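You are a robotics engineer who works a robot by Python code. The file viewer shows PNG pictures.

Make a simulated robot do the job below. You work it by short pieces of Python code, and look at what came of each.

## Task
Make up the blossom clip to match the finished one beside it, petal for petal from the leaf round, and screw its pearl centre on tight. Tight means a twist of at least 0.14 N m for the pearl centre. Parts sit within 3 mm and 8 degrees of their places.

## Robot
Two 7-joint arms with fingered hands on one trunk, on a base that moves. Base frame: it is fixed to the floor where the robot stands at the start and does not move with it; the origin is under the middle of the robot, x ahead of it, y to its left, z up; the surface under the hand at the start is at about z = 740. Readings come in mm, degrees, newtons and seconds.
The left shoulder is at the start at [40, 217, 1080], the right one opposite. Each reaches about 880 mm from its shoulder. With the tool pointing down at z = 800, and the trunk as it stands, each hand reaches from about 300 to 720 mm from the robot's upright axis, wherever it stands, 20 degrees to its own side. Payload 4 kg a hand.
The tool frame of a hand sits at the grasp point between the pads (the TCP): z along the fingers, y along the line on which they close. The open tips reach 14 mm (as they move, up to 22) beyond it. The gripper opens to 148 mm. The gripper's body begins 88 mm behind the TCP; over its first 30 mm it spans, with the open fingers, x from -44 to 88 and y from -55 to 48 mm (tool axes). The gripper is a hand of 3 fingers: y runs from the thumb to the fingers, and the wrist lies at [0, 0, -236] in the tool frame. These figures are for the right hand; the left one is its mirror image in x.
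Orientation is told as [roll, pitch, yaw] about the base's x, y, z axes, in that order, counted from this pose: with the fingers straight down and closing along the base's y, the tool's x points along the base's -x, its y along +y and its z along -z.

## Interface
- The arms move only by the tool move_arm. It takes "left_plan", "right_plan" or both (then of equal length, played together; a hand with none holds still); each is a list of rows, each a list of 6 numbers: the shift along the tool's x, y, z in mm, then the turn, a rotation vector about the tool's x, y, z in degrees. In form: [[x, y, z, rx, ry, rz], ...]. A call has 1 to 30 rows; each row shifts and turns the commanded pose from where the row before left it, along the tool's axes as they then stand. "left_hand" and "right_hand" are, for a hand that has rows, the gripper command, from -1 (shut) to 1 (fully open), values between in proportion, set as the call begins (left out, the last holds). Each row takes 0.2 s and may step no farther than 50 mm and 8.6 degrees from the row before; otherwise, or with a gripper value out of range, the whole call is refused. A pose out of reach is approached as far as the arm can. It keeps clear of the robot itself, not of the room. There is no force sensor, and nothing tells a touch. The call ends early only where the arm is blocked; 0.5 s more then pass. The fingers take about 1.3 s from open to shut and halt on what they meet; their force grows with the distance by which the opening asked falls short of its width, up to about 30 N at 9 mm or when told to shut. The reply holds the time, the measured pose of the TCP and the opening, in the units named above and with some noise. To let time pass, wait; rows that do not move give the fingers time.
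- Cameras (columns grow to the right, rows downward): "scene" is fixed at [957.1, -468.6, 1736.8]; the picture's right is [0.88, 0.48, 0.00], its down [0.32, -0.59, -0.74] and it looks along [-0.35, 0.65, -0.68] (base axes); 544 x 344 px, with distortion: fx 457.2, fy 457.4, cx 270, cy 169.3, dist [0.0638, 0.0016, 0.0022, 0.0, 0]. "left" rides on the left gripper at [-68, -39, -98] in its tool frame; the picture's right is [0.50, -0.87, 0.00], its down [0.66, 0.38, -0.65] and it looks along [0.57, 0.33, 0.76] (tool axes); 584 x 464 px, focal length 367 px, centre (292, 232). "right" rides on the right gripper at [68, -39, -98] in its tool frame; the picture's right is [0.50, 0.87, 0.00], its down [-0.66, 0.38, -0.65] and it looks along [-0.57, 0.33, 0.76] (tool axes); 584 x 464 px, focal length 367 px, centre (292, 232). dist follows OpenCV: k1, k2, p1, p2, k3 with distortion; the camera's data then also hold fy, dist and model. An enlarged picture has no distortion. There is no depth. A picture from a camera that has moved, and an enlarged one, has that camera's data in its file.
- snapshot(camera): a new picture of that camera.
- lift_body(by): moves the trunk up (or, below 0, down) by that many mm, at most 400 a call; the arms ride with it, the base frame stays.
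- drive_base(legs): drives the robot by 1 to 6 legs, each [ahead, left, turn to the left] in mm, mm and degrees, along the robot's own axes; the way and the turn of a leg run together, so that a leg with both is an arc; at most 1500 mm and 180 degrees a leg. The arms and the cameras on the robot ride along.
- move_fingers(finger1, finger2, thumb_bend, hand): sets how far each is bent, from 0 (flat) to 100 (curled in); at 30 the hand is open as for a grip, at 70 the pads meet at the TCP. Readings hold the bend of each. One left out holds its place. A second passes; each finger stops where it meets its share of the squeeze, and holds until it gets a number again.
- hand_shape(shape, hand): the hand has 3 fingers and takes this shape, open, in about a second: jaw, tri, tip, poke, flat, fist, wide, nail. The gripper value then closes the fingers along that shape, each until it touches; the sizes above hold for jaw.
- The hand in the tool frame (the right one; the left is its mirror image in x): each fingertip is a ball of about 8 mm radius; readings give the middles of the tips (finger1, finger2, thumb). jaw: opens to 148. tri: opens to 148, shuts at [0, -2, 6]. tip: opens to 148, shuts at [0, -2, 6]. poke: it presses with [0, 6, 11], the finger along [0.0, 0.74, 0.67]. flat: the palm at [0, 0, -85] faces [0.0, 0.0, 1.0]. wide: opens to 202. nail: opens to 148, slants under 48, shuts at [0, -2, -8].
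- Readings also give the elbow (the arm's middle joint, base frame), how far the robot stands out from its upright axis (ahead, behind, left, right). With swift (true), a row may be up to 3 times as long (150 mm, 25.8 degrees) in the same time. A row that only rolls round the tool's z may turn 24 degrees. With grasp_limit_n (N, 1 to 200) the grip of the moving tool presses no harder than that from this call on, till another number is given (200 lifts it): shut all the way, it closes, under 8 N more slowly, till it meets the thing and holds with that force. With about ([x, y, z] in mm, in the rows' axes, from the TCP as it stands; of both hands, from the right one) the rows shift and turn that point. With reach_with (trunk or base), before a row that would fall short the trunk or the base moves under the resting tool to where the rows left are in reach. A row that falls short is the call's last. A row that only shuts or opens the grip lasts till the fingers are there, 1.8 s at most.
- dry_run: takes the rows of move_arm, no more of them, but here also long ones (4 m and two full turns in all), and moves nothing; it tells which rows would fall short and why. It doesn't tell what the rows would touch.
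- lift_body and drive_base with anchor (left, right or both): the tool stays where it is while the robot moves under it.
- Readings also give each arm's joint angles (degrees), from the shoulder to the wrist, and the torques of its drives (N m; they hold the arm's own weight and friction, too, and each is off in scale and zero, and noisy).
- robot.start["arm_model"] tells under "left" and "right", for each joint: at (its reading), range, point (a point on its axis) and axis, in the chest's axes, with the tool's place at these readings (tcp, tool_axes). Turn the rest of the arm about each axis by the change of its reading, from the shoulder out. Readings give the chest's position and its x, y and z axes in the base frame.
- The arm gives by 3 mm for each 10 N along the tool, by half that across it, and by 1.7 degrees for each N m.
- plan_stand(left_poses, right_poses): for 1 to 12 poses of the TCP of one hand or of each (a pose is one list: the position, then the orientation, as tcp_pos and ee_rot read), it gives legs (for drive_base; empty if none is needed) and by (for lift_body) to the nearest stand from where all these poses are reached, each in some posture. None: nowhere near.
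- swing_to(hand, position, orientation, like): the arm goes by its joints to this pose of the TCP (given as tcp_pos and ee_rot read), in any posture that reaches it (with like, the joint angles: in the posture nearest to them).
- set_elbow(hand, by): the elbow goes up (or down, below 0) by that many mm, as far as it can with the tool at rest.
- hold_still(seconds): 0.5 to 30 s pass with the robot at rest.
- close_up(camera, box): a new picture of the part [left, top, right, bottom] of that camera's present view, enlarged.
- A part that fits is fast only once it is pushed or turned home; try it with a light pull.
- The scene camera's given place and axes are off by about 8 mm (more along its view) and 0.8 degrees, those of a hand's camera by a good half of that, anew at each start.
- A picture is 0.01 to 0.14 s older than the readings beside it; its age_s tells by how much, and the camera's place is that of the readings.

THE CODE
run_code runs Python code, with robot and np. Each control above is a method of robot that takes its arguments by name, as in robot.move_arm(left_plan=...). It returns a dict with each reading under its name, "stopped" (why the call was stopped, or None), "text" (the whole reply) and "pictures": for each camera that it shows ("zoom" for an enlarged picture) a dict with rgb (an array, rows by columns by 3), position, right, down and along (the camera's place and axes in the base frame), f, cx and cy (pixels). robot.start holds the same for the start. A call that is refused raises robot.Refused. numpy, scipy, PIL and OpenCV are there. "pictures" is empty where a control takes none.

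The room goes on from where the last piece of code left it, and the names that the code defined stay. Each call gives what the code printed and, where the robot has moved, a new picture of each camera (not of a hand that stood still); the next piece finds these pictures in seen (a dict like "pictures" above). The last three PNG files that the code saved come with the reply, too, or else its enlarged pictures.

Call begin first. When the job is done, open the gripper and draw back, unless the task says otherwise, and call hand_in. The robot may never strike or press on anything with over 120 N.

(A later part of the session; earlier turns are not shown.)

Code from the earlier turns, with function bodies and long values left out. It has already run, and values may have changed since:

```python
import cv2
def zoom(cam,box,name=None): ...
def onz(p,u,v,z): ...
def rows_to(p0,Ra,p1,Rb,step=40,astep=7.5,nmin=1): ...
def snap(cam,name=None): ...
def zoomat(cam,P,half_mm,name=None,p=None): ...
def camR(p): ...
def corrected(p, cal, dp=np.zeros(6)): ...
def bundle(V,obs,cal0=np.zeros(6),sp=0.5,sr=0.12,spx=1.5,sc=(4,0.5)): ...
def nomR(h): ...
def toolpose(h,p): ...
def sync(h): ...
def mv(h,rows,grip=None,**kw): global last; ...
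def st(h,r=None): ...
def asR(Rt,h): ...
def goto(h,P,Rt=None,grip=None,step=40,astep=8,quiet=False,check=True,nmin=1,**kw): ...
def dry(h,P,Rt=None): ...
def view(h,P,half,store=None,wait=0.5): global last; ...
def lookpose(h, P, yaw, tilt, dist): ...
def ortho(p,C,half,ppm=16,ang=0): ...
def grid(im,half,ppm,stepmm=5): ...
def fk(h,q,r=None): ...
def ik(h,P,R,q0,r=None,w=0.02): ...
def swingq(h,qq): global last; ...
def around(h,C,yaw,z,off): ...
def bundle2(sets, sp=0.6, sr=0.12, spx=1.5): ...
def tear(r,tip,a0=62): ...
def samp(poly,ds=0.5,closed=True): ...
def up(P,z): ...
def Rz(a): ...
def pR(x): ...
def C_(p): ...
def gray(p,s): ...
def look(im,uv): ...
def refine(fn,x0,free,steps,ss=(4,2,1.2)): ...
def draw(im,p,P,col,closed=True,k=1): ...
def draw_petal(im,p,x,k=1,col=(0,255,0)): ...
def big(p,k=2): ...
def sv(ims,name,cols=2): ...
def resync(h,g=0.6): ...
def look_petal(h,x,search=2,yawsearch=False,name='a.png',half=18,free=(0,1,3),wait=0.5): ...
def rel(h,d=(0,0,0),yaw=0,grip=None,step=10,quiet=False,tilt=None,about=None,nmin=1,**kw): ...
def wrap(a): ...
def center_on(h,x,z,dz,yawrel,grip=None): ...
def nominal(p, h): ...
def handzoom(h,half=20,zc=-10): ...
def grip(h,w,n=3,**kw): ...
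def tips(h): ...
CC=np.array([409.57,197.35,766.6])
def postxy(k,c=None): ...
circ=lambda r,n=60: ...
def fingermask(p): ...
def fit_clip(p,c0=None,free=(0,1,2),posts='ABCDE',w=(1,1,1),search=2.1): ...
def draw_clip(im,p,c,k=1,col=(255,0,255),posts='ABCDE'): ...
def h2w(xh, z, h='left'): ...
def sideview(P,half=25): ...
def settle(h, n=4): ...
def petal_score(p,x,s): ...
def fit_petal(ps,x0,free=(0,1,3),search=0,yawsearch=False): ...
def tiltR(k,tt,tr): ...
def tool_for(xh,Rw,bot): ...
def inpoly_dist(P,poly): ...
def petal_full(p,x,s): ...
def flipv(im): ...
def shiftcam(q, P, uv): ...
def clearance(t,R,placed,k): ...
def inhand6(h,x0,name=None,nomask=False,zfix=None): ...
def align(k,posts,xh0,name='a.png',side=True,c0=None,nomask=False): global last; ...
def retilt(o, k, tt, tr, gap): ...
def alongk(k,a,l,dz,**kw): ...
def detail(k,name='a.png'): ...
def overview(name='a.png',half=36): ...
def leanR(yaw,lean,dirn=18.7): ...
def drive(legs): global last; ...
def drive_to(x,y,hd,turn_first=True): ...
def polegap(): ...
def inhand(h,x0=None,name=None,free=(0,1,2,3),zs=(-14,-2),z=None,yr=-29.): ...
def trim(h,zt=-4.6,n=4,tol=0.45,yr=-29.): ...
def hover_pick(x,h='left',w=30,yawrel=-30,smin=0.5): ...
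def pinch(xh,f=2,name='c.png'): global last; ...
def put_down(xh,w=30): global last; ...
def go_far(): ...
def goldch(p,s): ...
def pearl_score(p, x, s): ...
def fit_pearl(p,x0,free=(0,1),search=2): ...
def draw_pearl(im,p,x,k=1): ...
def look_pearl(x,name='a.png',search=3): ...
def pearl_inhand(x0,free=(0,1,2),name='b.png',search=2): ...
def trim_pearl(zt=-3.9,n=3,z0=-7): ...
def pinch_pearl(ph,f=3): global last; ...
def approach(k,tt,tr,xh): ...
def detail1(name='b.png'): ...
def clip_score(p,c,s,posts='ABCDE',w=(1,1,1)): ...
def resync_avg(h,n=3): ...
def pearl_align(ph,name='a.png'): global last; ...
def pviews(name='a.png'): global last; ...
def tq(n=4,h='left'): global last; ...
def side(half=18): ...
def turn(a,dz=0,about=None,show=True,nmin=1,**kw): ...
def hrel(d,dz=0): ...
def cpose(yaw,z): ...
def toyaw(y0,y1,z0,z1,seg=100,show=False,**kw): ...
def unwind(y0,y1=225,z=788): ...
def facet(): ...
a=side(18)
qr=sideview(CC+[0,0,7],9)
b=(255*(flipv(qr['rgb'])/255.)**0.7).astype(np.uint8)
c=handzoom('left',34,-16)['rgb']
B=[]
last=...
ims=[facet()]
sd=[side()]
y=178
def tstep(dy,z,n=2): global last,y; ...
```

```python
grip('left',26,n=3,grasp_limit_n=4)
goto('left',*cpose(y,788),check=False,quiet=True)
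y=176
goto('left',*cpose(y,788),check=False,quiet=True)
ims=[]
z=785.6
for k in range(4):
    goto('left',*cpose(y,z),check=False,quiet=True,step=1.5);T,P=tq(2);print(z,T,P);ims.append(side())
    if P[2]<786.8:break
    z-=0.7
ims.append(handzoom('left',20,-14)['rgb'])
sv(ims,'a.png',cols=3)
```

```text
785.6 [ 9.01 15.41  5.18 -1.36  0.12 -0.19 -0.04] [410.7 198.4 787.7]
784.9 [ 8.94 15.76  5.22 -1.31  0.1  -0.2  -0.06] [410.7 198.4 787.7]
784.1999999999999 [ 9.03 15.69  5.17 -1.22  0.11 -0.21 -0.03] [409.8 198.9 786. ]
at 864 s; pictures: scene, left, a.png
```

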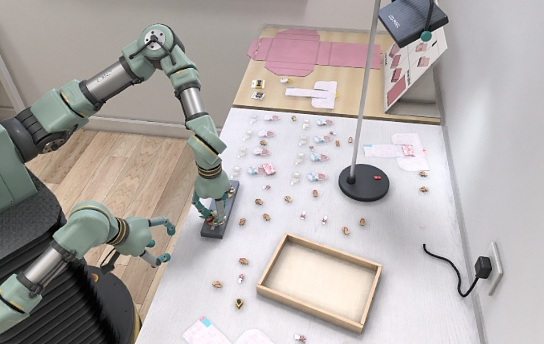

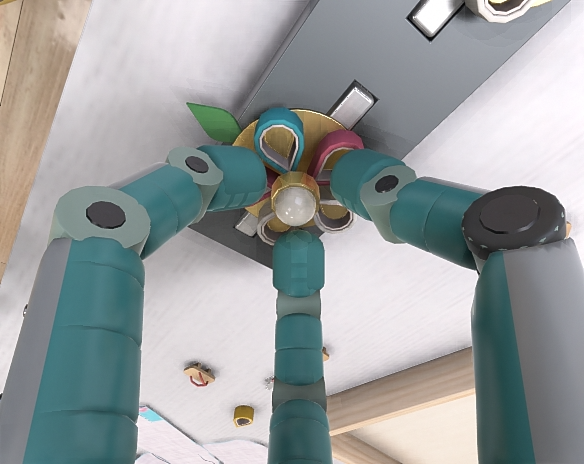

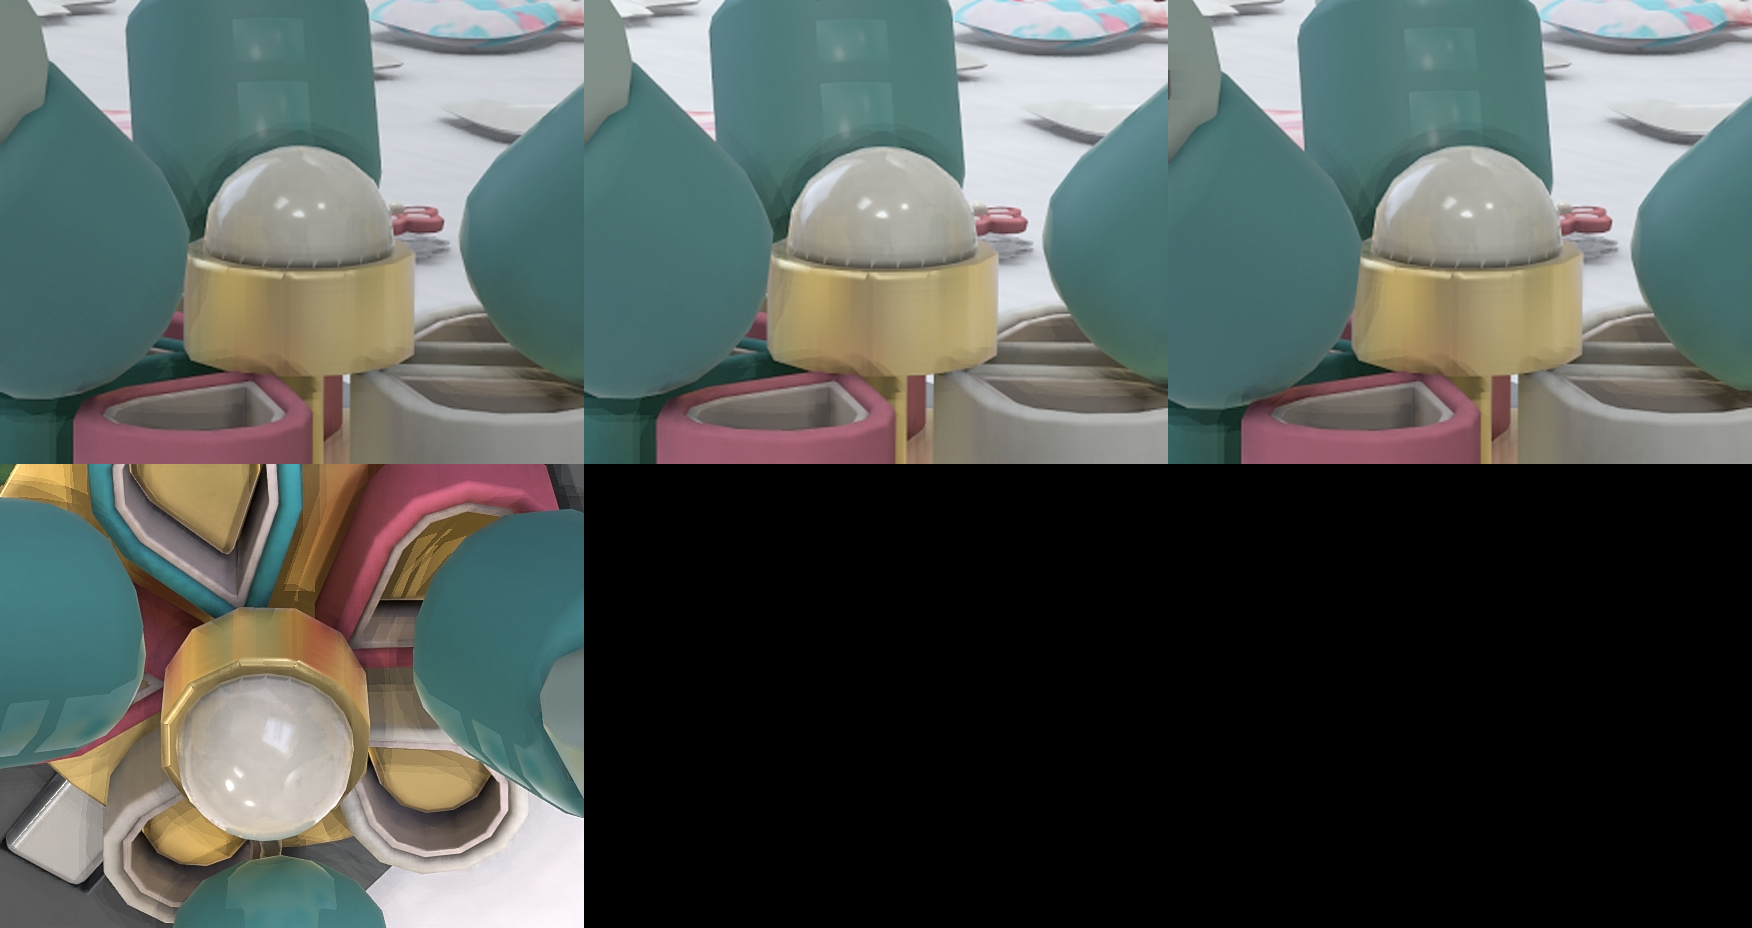

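```python
grip('left',0,n=1,grasp_limit_n=14)
print(last['left_tcp_pos'],last['left_gripper_width'],last['left_fingertips'],last['left_joint torques'])
ims=[facet()];sd=[side()]
for i in range(5):
    t=tstep(4,783.4,1);ims.append(facet())
    if i in (1,3): sd.append(side())
    if t<-0.30 or last['left_tcp_pos'][2]>789:break
sd.append(side())
sv(ims,'a.png',cols=3);sv(sd,'b.png',cols=2)
```

```text
[411.2, 197.5, 789.0] 12.9 [[-11.1, 6.5, 3.7], [9.1, 3.2, 3.1], [0.4, -11.0, 5.3]] [7.04, 13.29, 3.39, -0.78, 0.12, -0.01, -0.13]
172 [0.5, -0.2, 171.6] [411.2, 197.7, 789.1] w 12.1 T7 -0.13 [-0.14] [7.03, 14.16, 3.49, -1.06, -0.2, -0.21] [[-10.8, 7.4, 4.8], [9.1, 3.2, 3.1], [0.4, -11.0, 5.3]]
at 867 s; pictures: scene, left, a.png, b.png
```

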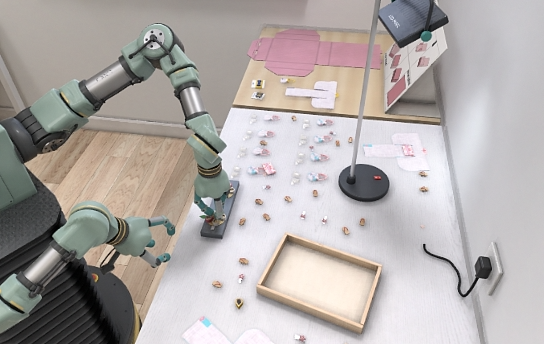

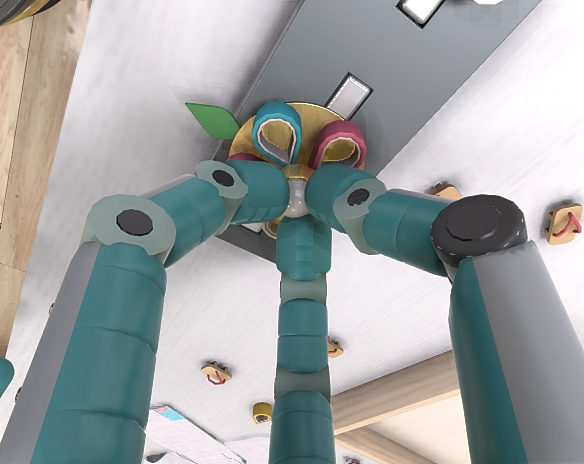

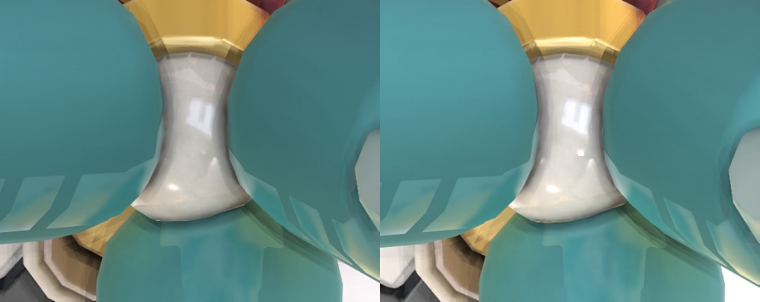

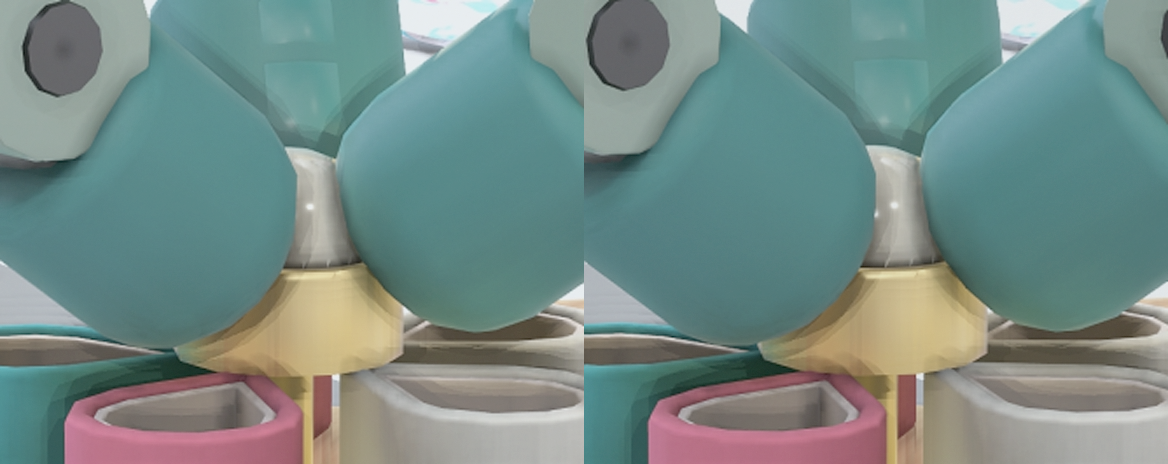

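```python
goto('left',*cpose(y,785),check=False,quiet=True)
grip('left',24,n=3,grasp_limit_n=4)
y=176
goto('left',*cpose(y,787.5),check=False,quiet=True)
goto('left',*cpose(y,784.0),check=False,quiet=True,step=1.5);print(tq(1))
def rep(s):
    print(s,last['left_tcp_pos'],last['left_ee_rot'],'w',last['left_gripper_width'],last['left_fingertips'],last['left_joint torques'])
grip('left',0,n=1,grasp_limit_n=3);rep('3N');sd=[side()]
for f,z in ((4,782.6),(6,782.0),(7.9,781.4)):
    goto('left',*cpose(y,z),check=False,quiet=True);rep(z)
    grip('left',0,n=1,grasp_limit_n=f);last=robot.hold_still(seconds=0.5);rep(f);sd.append(side())
sv(sd,'b.png',cols=2)
```

```text
(array([ 8.97, 15.23,  5.28, -1.13,  0.06, -0.21, -0.08]), array([411.1, 197.1, 786.3]))
3N [410.9, 196.9, 786.5] [0.3, -0.2, 175.0] w 14.4 [[-12.6, 8.4, 5.5], [12.1, 7.2, 5.5], [-0.6, -14.1, 4.4]] [8.88, 15.35, 4.94, -1.62, -0.05, -0.2, -0.09]
782.6 [410.9, 197.1, 785.9] [0.4, -0.2, 175.0] w 14.4 [[-12.6, 8.4, 5.5], [12.1, 7.2, 5.5], [-0.6, -14.1, 4.4]] [8.58, 14.46, 3.93, -1.46, -0.36, -0.28, -0.11]
4 [411.1, 197.2, 786.1] [0.4, -0.1, 175.0] w 12.6 [[-12.6, 8.4, 5.5], [12.1, 7.2, 5.5], [-0.5, -13.8, 6.1]] [7.72, 14.51, 3.92, -1.21, -0.23, -0.18, -0.05]
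782.0 [411.1, 197.2, 786.1] [0.4, -0.1, 175.0] w 12.6 [[-12.6, 8.4, 5.5], [12.1, 7.2, 5.5], [-0.5, -13.8, 6.1]] [7.83, 14.7, 4.14, -1.04, -0.16, -0.2, -0.08]
6 [411.1, 197.3, 786.2] [0.4, -0.1, 175.0] w 13.0 [[-12.6, 8.4, 5.5], [12.1, 7.2, 5.5], [0.1, -13.7, 4.7]] [7.89, 14.53, 3.89, -1.18, -0.23, -0.24, -0.08]
781.4 [411.2, 197.0, 786.1] [0.4, -0.1, 175.0] w 13.0 [[-13.2, 6.9, 5.9], [12.1, 7.2, 5.5], [0.1, -13.7, 4.7]] [6.72, 14.56, 4.11, -1.54, -0.07, -0.45, -0.05]
7.9 [411.4, 196.8, 786.0] [0.4, -0.2, 175.0] w 13.1 [[-13.2, 6.9, 5.9], [11.1, 6.5, 3.9], [-0.5, -14.7, 4.1]] [7.3, 14.7, 3.94, -0.99, -0.19, -0.49, -0.07]
at 876 s; pictures: scene, left, b.png
```

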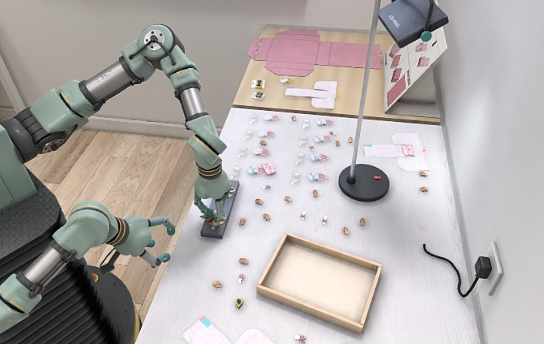

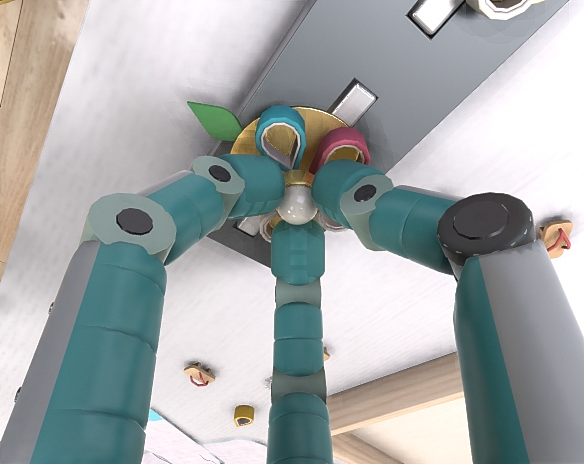

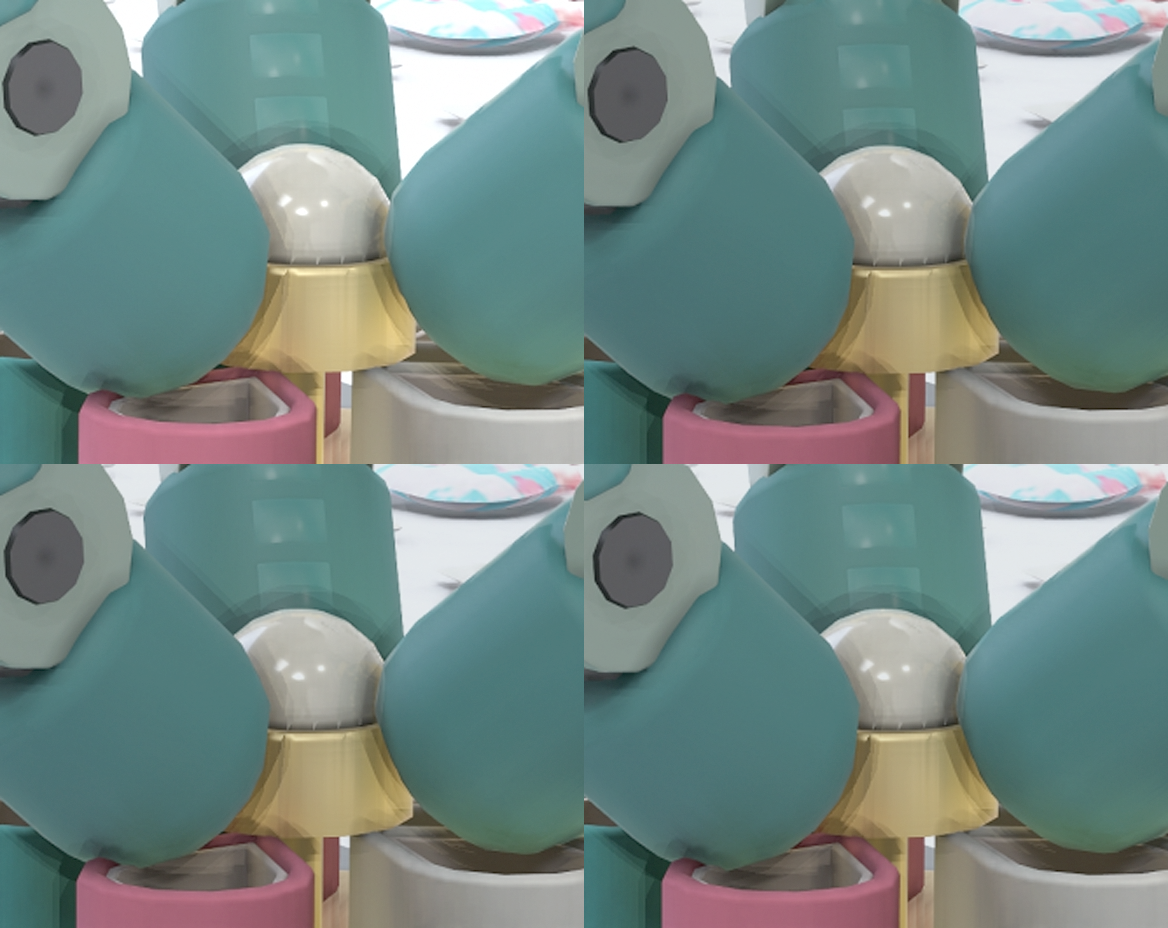

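```python
sd=[]
for f,z in ((10,781.0),(13,780.5)):
    goto('left',*cpose(y,z),check=False,quiet=True)
    grip('left',0,n=1,grasp_limit_n=f);last=robot.hold_still(seconds=0.5);rep(f)
sd.append(side());ims=[facet()]
if last['left_tcp_pos'][2]<787.5:
  for i in range(5):
    t=tstep(4,780.4,1);ims.append(facet())
    if i in (1,3): sd.append(side())
    if t<-0.31 or last['left_tcp_pos'][2]>788.5:break
sd.append(side())
sv(ims,'a.png',cols=3);sv(sd,'b.png',cols=2)
```

```text
10 [410.9, 197.9, 786.7] [0.2, -0.2, 175.0] w 13.7 [[-13.2, 6.9, 5.9], [11.1, 6.5, 3.9], [0.0, -12.6, 5.1]] [6.96, 14.07, 4.14, -0.98, -0.11, -0.73, -0.06]
13 [411.1, 198.3, 786.9] [0.2, -0.1, 175.0] w 13.5 [[-12.8, 7.8, 5.9], [11.0, 5.6, 5.2], [-0.5, -12.3, 4.2]] [6.6, 13.34, 3.24, -0.77, -0.07, -0.54, -0.09]
172 [0.2, 0.0, 171.3] [410.7, 198.0, 786.8] w 13.3 T7 -0.12 [-0.06] [5.93, 13.05, 2.79, -0.74, -0.06, -0.41] [[-12.0, 8.2, 5.3], [10.8, 6.7, 5.3], [-0.8, -12.2, 4.6]]
168 [0.0, 0.0, 167.4] [410.6, 197.9, 787.0] w 13.4 T7 -0.18 [-0.09] [6.12, 12.5, 2.83, -1.01, -0.33, -0.63] [[-11.8, 8.1, 5.0], [10.8, 6.7, 5.3], [-0.8, -12.2, 4.6]]
164 [0.1, 0.1, 163.4] [410.3, 198.8, 786.9] w 13.7 T7 -0.13 [-0.13] [6.57, 13.38, 2.87, -1.34, -0.61, -0.37] [[-10.6, 7.8, 6.5], [12.0, 6.7, 6.7], [-0.8, -12.2, 4.6]]
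160 [0.1, 0.2, 159.5] [410.3, 198.4, 786.7] w 14.1 T7 -0.21 [-0.11] [6.34, 13.71, 2.65, -1.2, -0.51, -0.54] [[-11.0, 7.8, 5.7], [10.9, 7.1, 5.4], [-0.2, -14.0, 4.4]]
156 [0.0, 0.0, 155.4] [410.9, 196.5, 786.6] w 13.2 T7 -0.21 [-0.16] [6.24, 13.8, 3.19, -1.22, -0.4, -0.7] [[-12.4, 7.9, 5.5], [10.9, 7.1, 5.4], [0.6, -14.1, 5.7]]
at 885 s; pictures: scene, left, a.png, b.png
```

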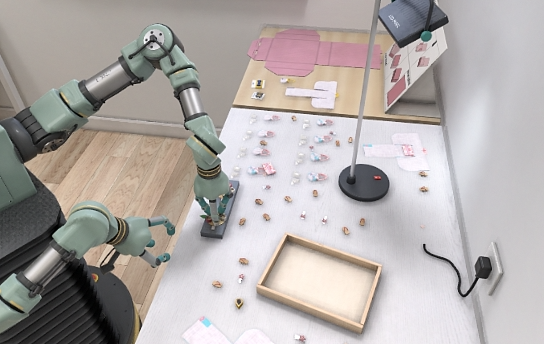

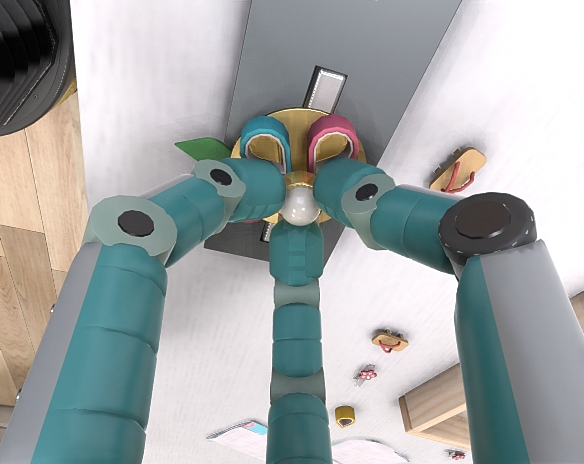

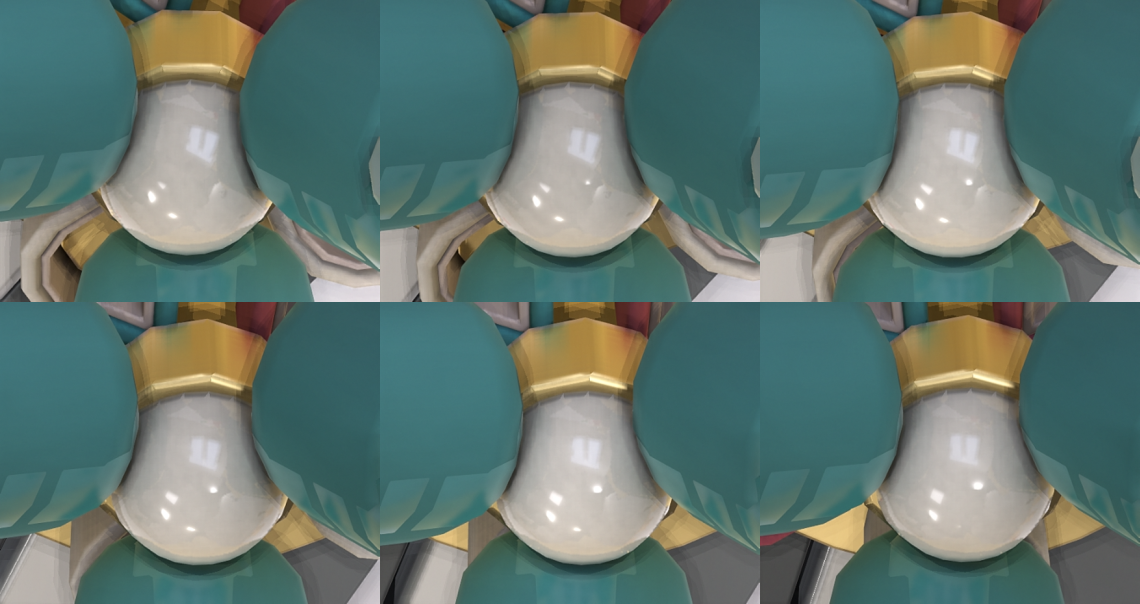

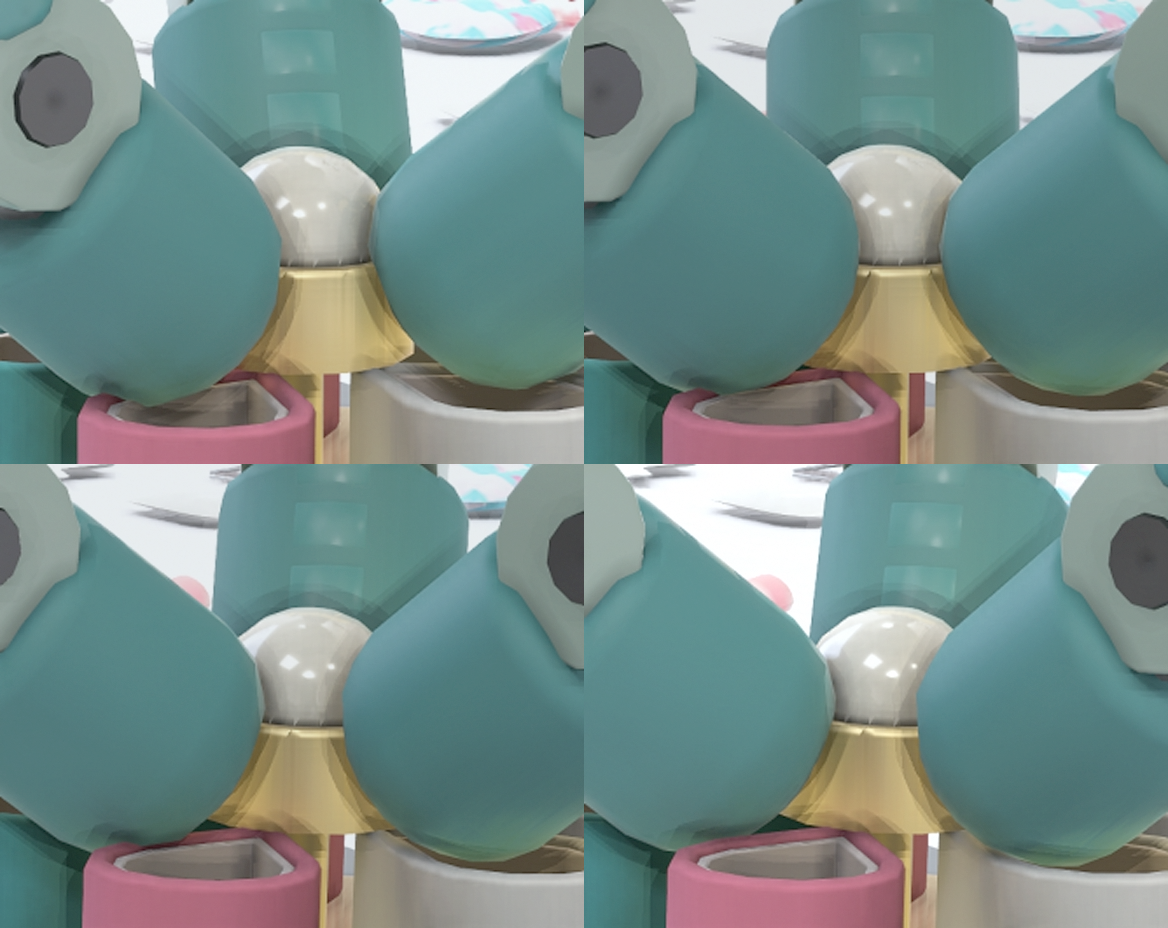

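```python
ims=[facet()];sd=[]
for i in range(5):
    t=tstep(4,780.6,2);ims.append(facet())
    if i in (1,): sd.append(side())
    if t<-0.29 or last['left_tcp_pos'][2]>788.5:break
sd.append(side())
sv(ims,'a.png',cols=3);sv(sd,'b.png',cols=2)
```

```text
152 [-0.1, 0.1, 151.4] [411.2, 196.5, 786.6] w 12.7 T7 -0.12 [-0.15, -0.17] [6.3, 13.09, 3.67, -1.47, -0.54, -1.33] [[-10.4, 7.4, 4.8], [11.2, 7.6, 6.3], [-0.4, -13.2, 6.1]]
148 [-0.1, -0.1, 147.3] [411.1, 196.5, 786.6] w 13.3 T7 -0.2 [-0.15, -0.17] [6.05, 13.24, 3.47, -1.09, -0.29, -1.11] [[-10.9, 9.2, 4.8], [11.2, 7.6, 6.3], [-0.2, -13.6, 5.3]]
144 [-0.1, -0.1, 143.4] [411.3, 196.6, 786.5] w 13.6 T7 -0.2 [-0.17, -0.2] [6.0, 13.36, 3.67, -1.43, -0.6, -1.31] [[-10.9, 9.2, 4.8], [11.2, 6.0, 5.8], [-0.2, -13.6, 5.3]]
140 [-0.2, -0.2, 139.6] [411.1, 196.5, 786.4] w 13.6 T7 -0.27 [-0.24, -0.23] [5.48, 12.88, 3.38, -1.03, -0.27, -1.25] [[-10.9, 9.2, 4.8], [12.2, 6.7, 5.7], [-0.2, -13.6, 5.3]]
136 [0.0, 0.1, 135.4] [411.1, 196.6, 786.8] w 13.7 T7 -0.23 [-0.22, -0.25] [5.98, 13.04, 3.79, -0.94, -0.23, -1.19] [[-11.5, 8.7, 6.2], [11.2, 7.3, 6.5], [-0.2, -13.6, 5.3]]
at 894 s; pictures: scene, left, a.png, b.png
```

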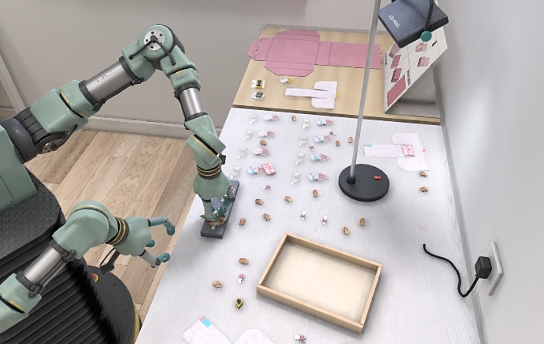

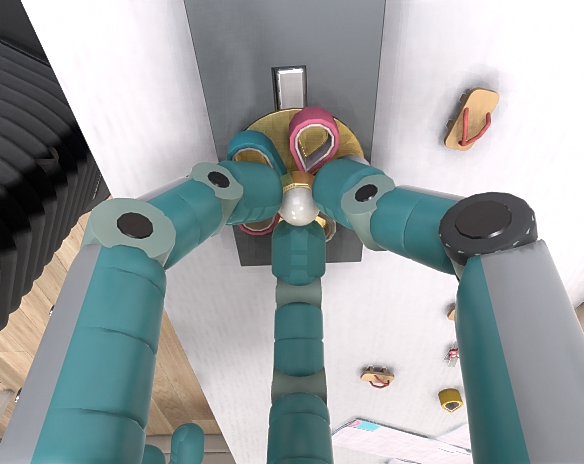

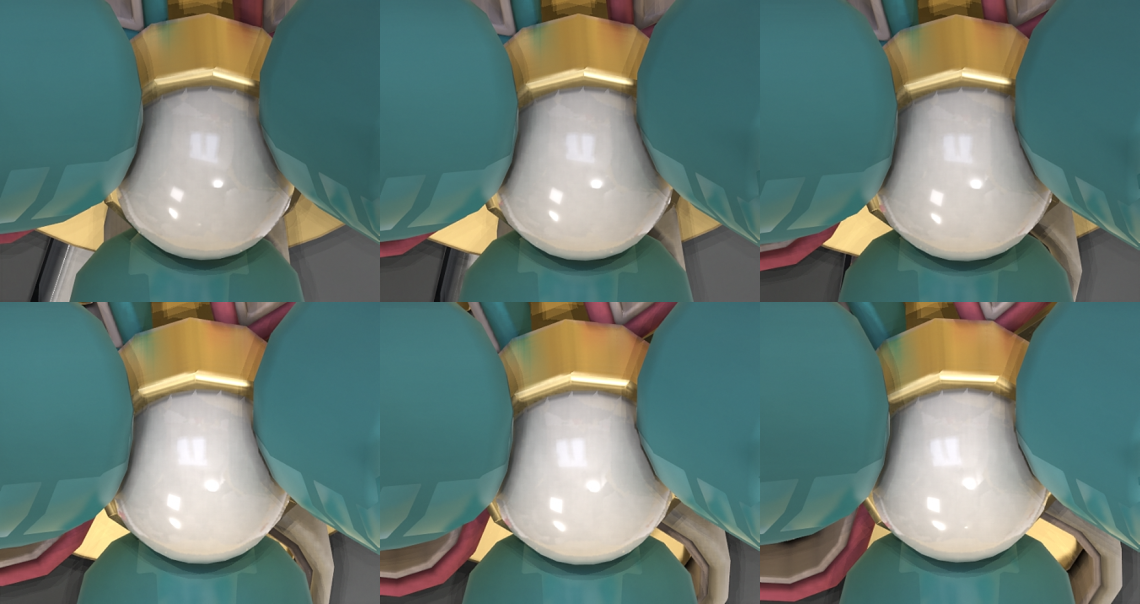

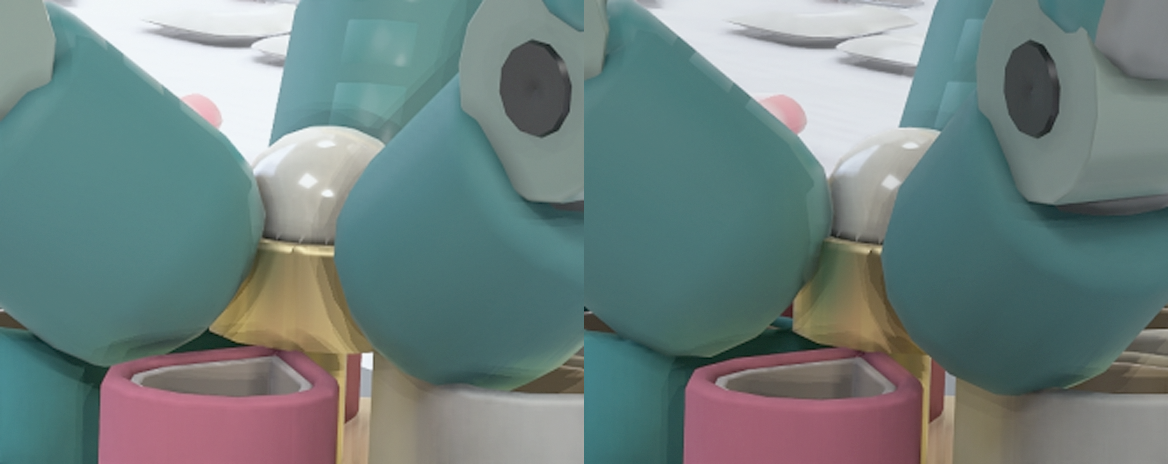

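```python
grip('left',0,n=1,grasp_limit_n=6)
goto('left',*cpose(y+2,783.5),check=False,quiet=True);y+=2
grip('left',30,n=3,grasp_limit_n=4)
goto('left',*cpose(y,790),check=False,quiet=True)
y=165
goto('left',*cpose(y,790),check=False)
def inspect3(name='a.png'):
    global last
    last=robot.hold_still(seconds=0.5)
    a=side(18);qr=sideview(CC+[0,0,11],9);b=(255*(flipv(qr['rgb'])/255.)**0.7).astype(np.uint8)
    c=handzoom('left',34,-16)['rgb'];d=handzoom('left',13,-12)['rgb']
    sv([a,b,c,d],name,cols=2)
inspect3()
```

```text
left t 898.6 [412.1, 197.7, 792.7] [0.3, 0.0, 164.3] err [4.31 0.35 2.7 ] [-0.29  0.08 -0.7 ] w 29.9 J [-31.1, 123.1, 8.6, 108.0, -86.4, 67.9, 94.0]
at 899 s; pictures: scene, left, a.png
```

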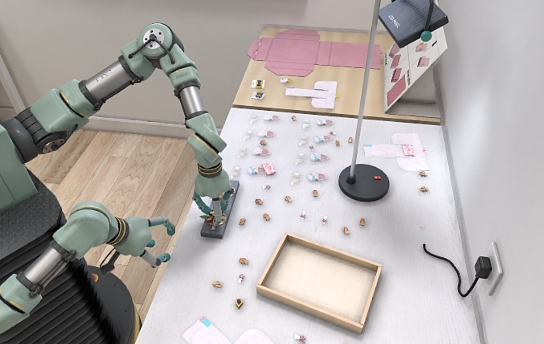

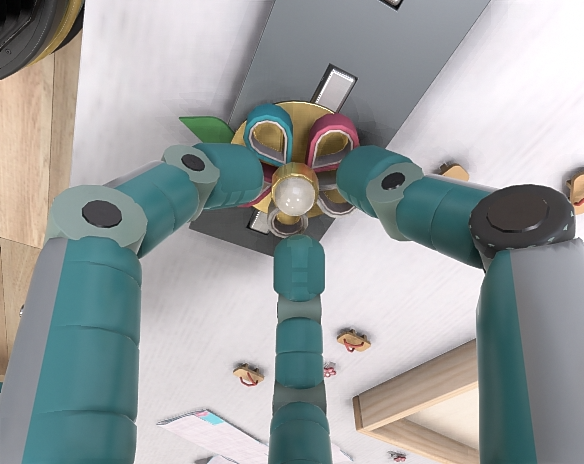

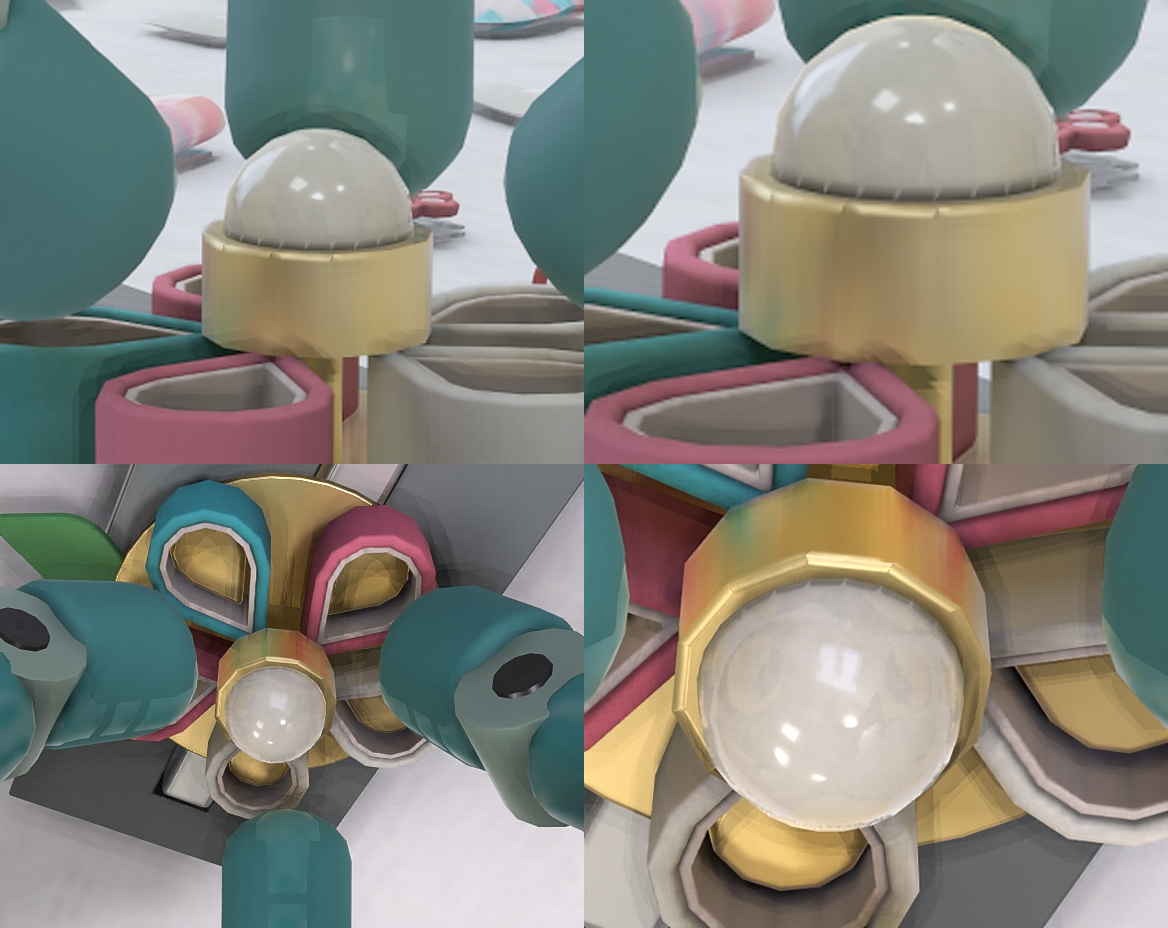

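```python
zh=handzoom('left',13,-12);q=nominal(zh,'left')
for zc in (-10,-10.5,-11): print(onz(q,828-584,703-464,zc))
y=180
goto('left',*cpose(y,789),check=False,quiet=True)
grip('left',25,n=2,grasp_limit_n=4)
goto('left',*cpose(y,784.6),check=False,quiet=True,step=1.5);print(tq(2))
q=pviews('b.png')
```

```text
[  2.18   1.9  -10.  ]
[  1.87   2.07 -10.5 ]
[  1.57   2.25 -11.  ]
(array([ 8.22, 14.88,  4.82, -1.47, -0.06, -0.28, -0.07]), array([412. , 199.1, 786.2]))
at 903 s; pictures: scene, left, b.png
```

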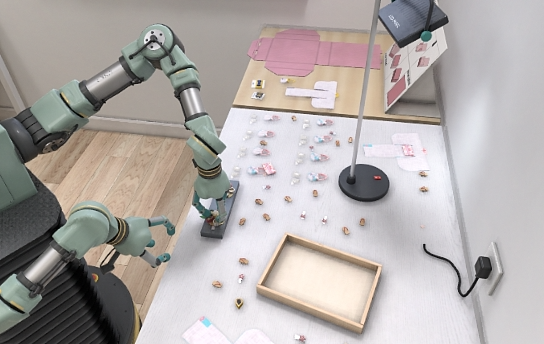

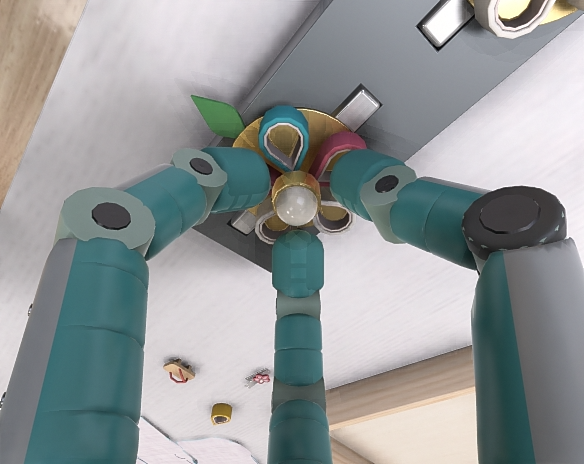

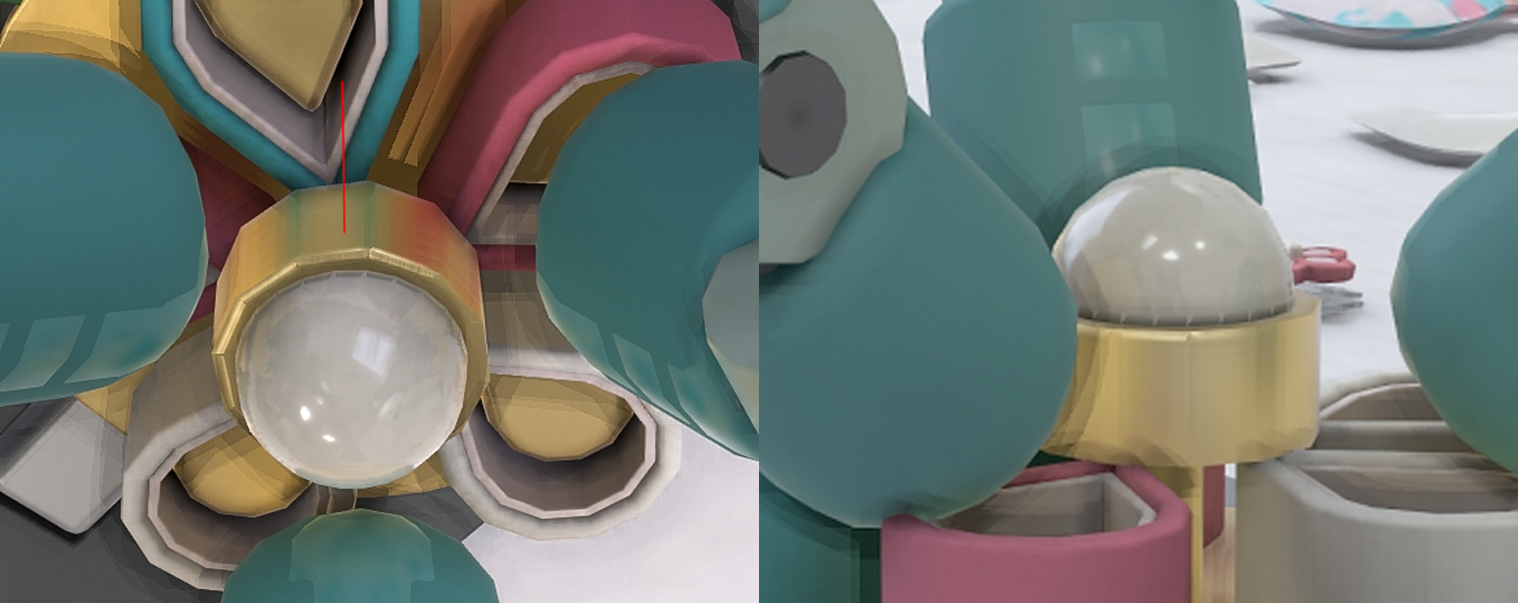

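```python
grip('left',0,n=1,grasp_limit_n=3);rep('3N');sd=[]
for f,z in ((5,783.0),(7.9,782.0),(10,781.5),(13,781.0),(16,780.3),(19,779.7),(22,779.2)):
    goto('left',*cpose(y,z),check=False,quiet=True)
    grip('left',0,n=1,grasp_limit_n=f);rep(f);zc=z
    if f in (7.9,13,19,22): sd.append(side())
    if last['left_tcp_pos'][2]>787.6:break
sv(sd,'b.png',cols=2)
```

```text
3N [411.8, 199.5, 786.2] [-0.1, 0.1, 179.3] w 13.8 [[-13.0, 7.7, 6.2], [12.1, 6.4, 5.8], [0.9, -14.0, 5.5]] [8.73, 15.05, 4.62, -1.04, 0.07, -0.35, 0.0]
5 [411.9, 199.5, 786.0] [-0.1, 0.1, 179.3] w 14.1 [[-13.0, 7.7, 6.2], [12.3, 7.5, 5.7], [0.9, -14.0, 5.5]] [7.52, 15.05, 4.61, -1.58, 0.04, -0.48, -0.08]
7.9 [412.0, 199.4, 785.8] [-0.1, 0.1, 179.3] w 14.0 [[-12.4, 6.6, 5.4], [10.8, 7.0, 5.6], [0.4, -12.9, 4.6]] [7.56, 14.53, 4.25, -1.04, -0.07, -0.63, 0.02]
10 [409.8, 198.4, 785.1] [-0.1, 0.2, 179.3] w 14.1 [[-12.4, 6.6, 5.4], [10.4, 5.9, 4.4], [0.4, -12.9, 4.6]] [7.34, 13.62, 3.67, -1.23, -0.17, -0.39, -0.13]
13 [409.6, 198.1, 785.1] [-0.1, 0.2, 179.4] w 13.8 [[-12.4, 6.6, 5.4], [10.7, 6.6, 4.9], [0.4, -12.9, 4.6]] [6.39, 13.97, 3.67, -0.43, 0.19, -0.57, 0.03]
16 [409.7, 198.1, 785.1] [0.0, 0.3, 179.2] w 14.3 [[-12.4, 6.6, 5.4], [11.2, 5.6, 4.9], [0.4, -12.9, 4.6]] [6.63, 13.48, 3.54, -0.49, 0.39, -0.43, -0.05]
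19 [409.8, 198.2, 788.6] [0.0, 0.2, 179.3] w 14.0 [[-11.4, 4.5, 3.7], [8.7, 3.8, 2.6], [0.0, -7.3, 3.3]] [4.4, 12.39, 2.59, -0.9, -0.1, -0.96, -0.12]
at 910 s; pictures: scene, left, b.png
```

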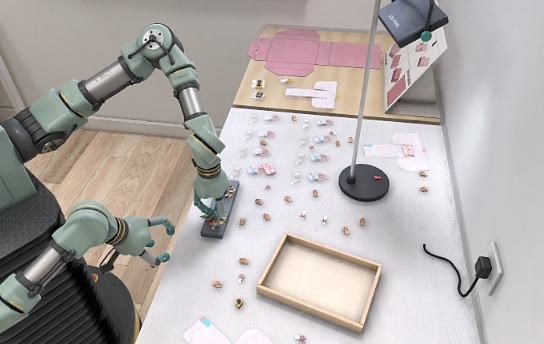

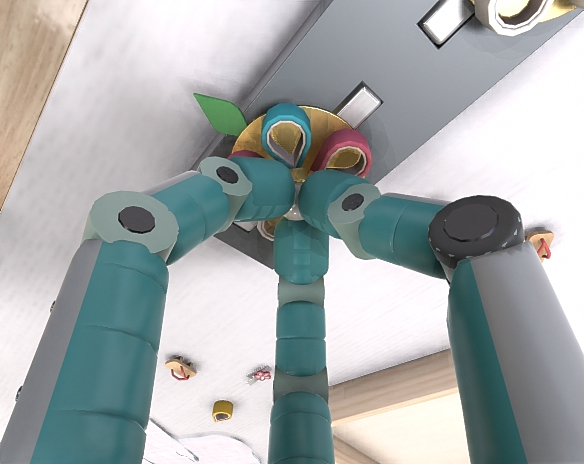

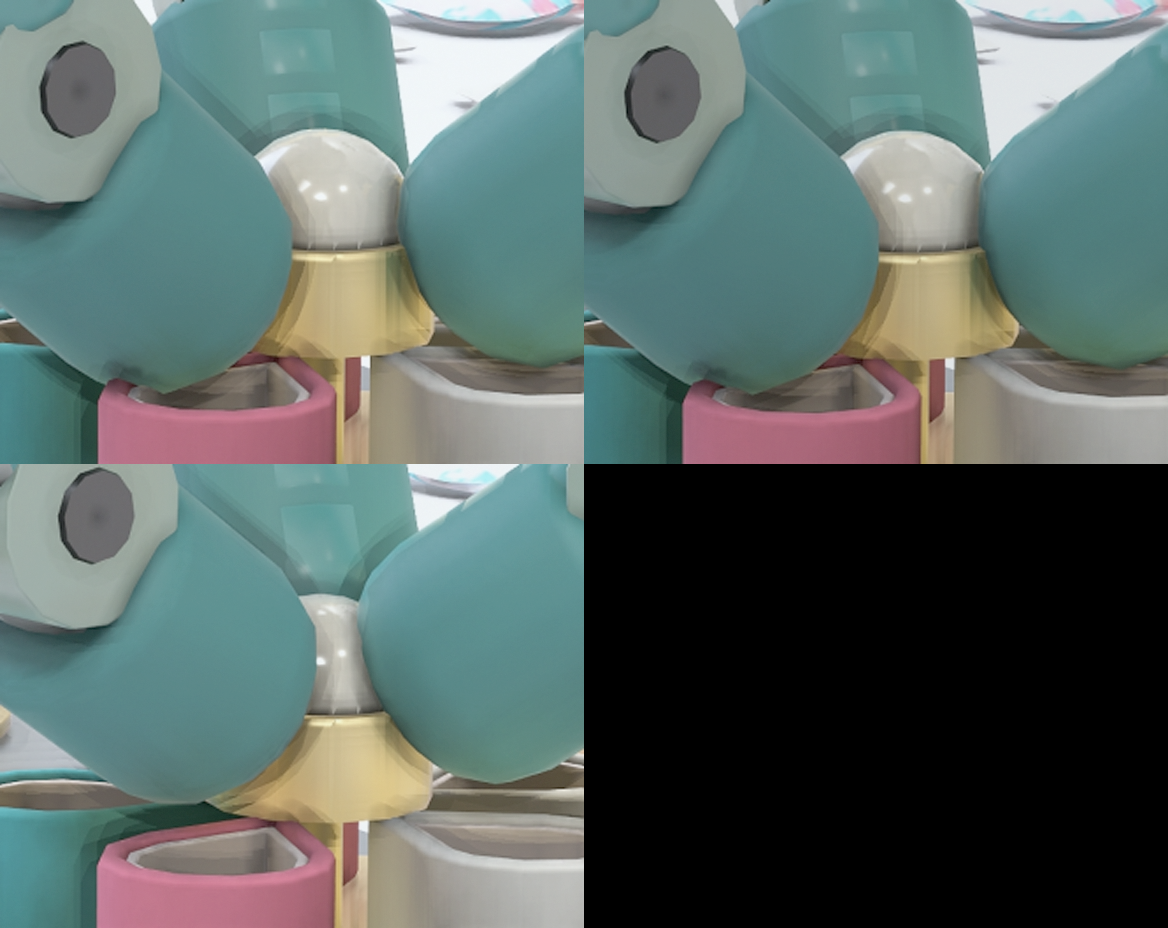

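```python
def sidez():
    qr=sideview(CC+[0,0,12],13);b=(255*(flipv(qr['rgb'])/255.)**0.7).astype(np.uint8);return cv2.resize(b,None,fx=0.8,fy=0.8,interpolation=cv2.INTER_AREA)
goto('left',*cpose(y,778.0),check=False,quiet=True);rep(778)
sd=[sidez()]
for i in range(5):
    t=tstep(4,778.0,2);sd.append(sidez())
    if t<-0.33:break
sv(sd,'b.png',cols=3)
```

```text
778 [409.7, 198.0, 788.6] [0.0, 0.2, 179.3] w 13.9 [[-11.4, 4.5, 3.7], [8.7, 3.8, 2.6], [0.0, -7.3, 3.3]] [3.46, 11.18, 2.1, -0.6, -0.21, -1.04, -0.06]
176 [-0.1, 0.0, 175.5] [409.5, 197.7, 788.6] w 14.0 T7 -0.2 [-0.18, -0.18] [3.38, 10.66, 1.37, -0.55, -0.28, -1.05] [[-10.1, 4.0, 4.8], [9.2, 2.9, 3.4], [-0.1, -9.2, 2.6]]
172 [0.0, 0.1, 171.7] [409.5, 197.7, 788.6] w 14.0 T7 -0.23 [-0.2, -0.24] [3.48, 11.41, 1.59, -0.85, -0.63, -1.39] [[-10.1, 4.0, 4.8], [9.2, 2.9, 3.4], [-0.1, -9.2, 2.6]]
168 [0.3, 0.1, 167.6] [409.5, 197.8, 788.6] w 14.0 T7 -0.26 [-0.19, -0.21] [3.47, 11.22, 1.72, -0.89, -0.67, -1.45] [[-9.6, 4.6, 4.2], [9.1, 2.7, 3.7], [-0.1, -9.2, 2.6]]
164 [0.1, -0.2, 163.6] [411.5, 196.9, 788.3] w 14.0 T7 -0.25 [-0.23, -0.2] [3.61, 10.97, 1.78, -0.81, -0.58, -1.45] [[-9.6, 4.6, 4.2], [9.1, 2.7, 3.7], [-0.1, -9.2, 2.6]]
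160 [0.0, 0.0, 159.5] [411.5, 196.9, 788.3] w 14.0 T7 -0.25 [-0.23, -0.23] [3.53, 11.62, 2.33, -0.52, -0.37, -1.83] [[-9.6, 4.6, 4.2], [9.1, 2.7, 3.7], [-0.1, -9.2, 2.6]]
at 919 s; pictures: scene, left, b.png
```

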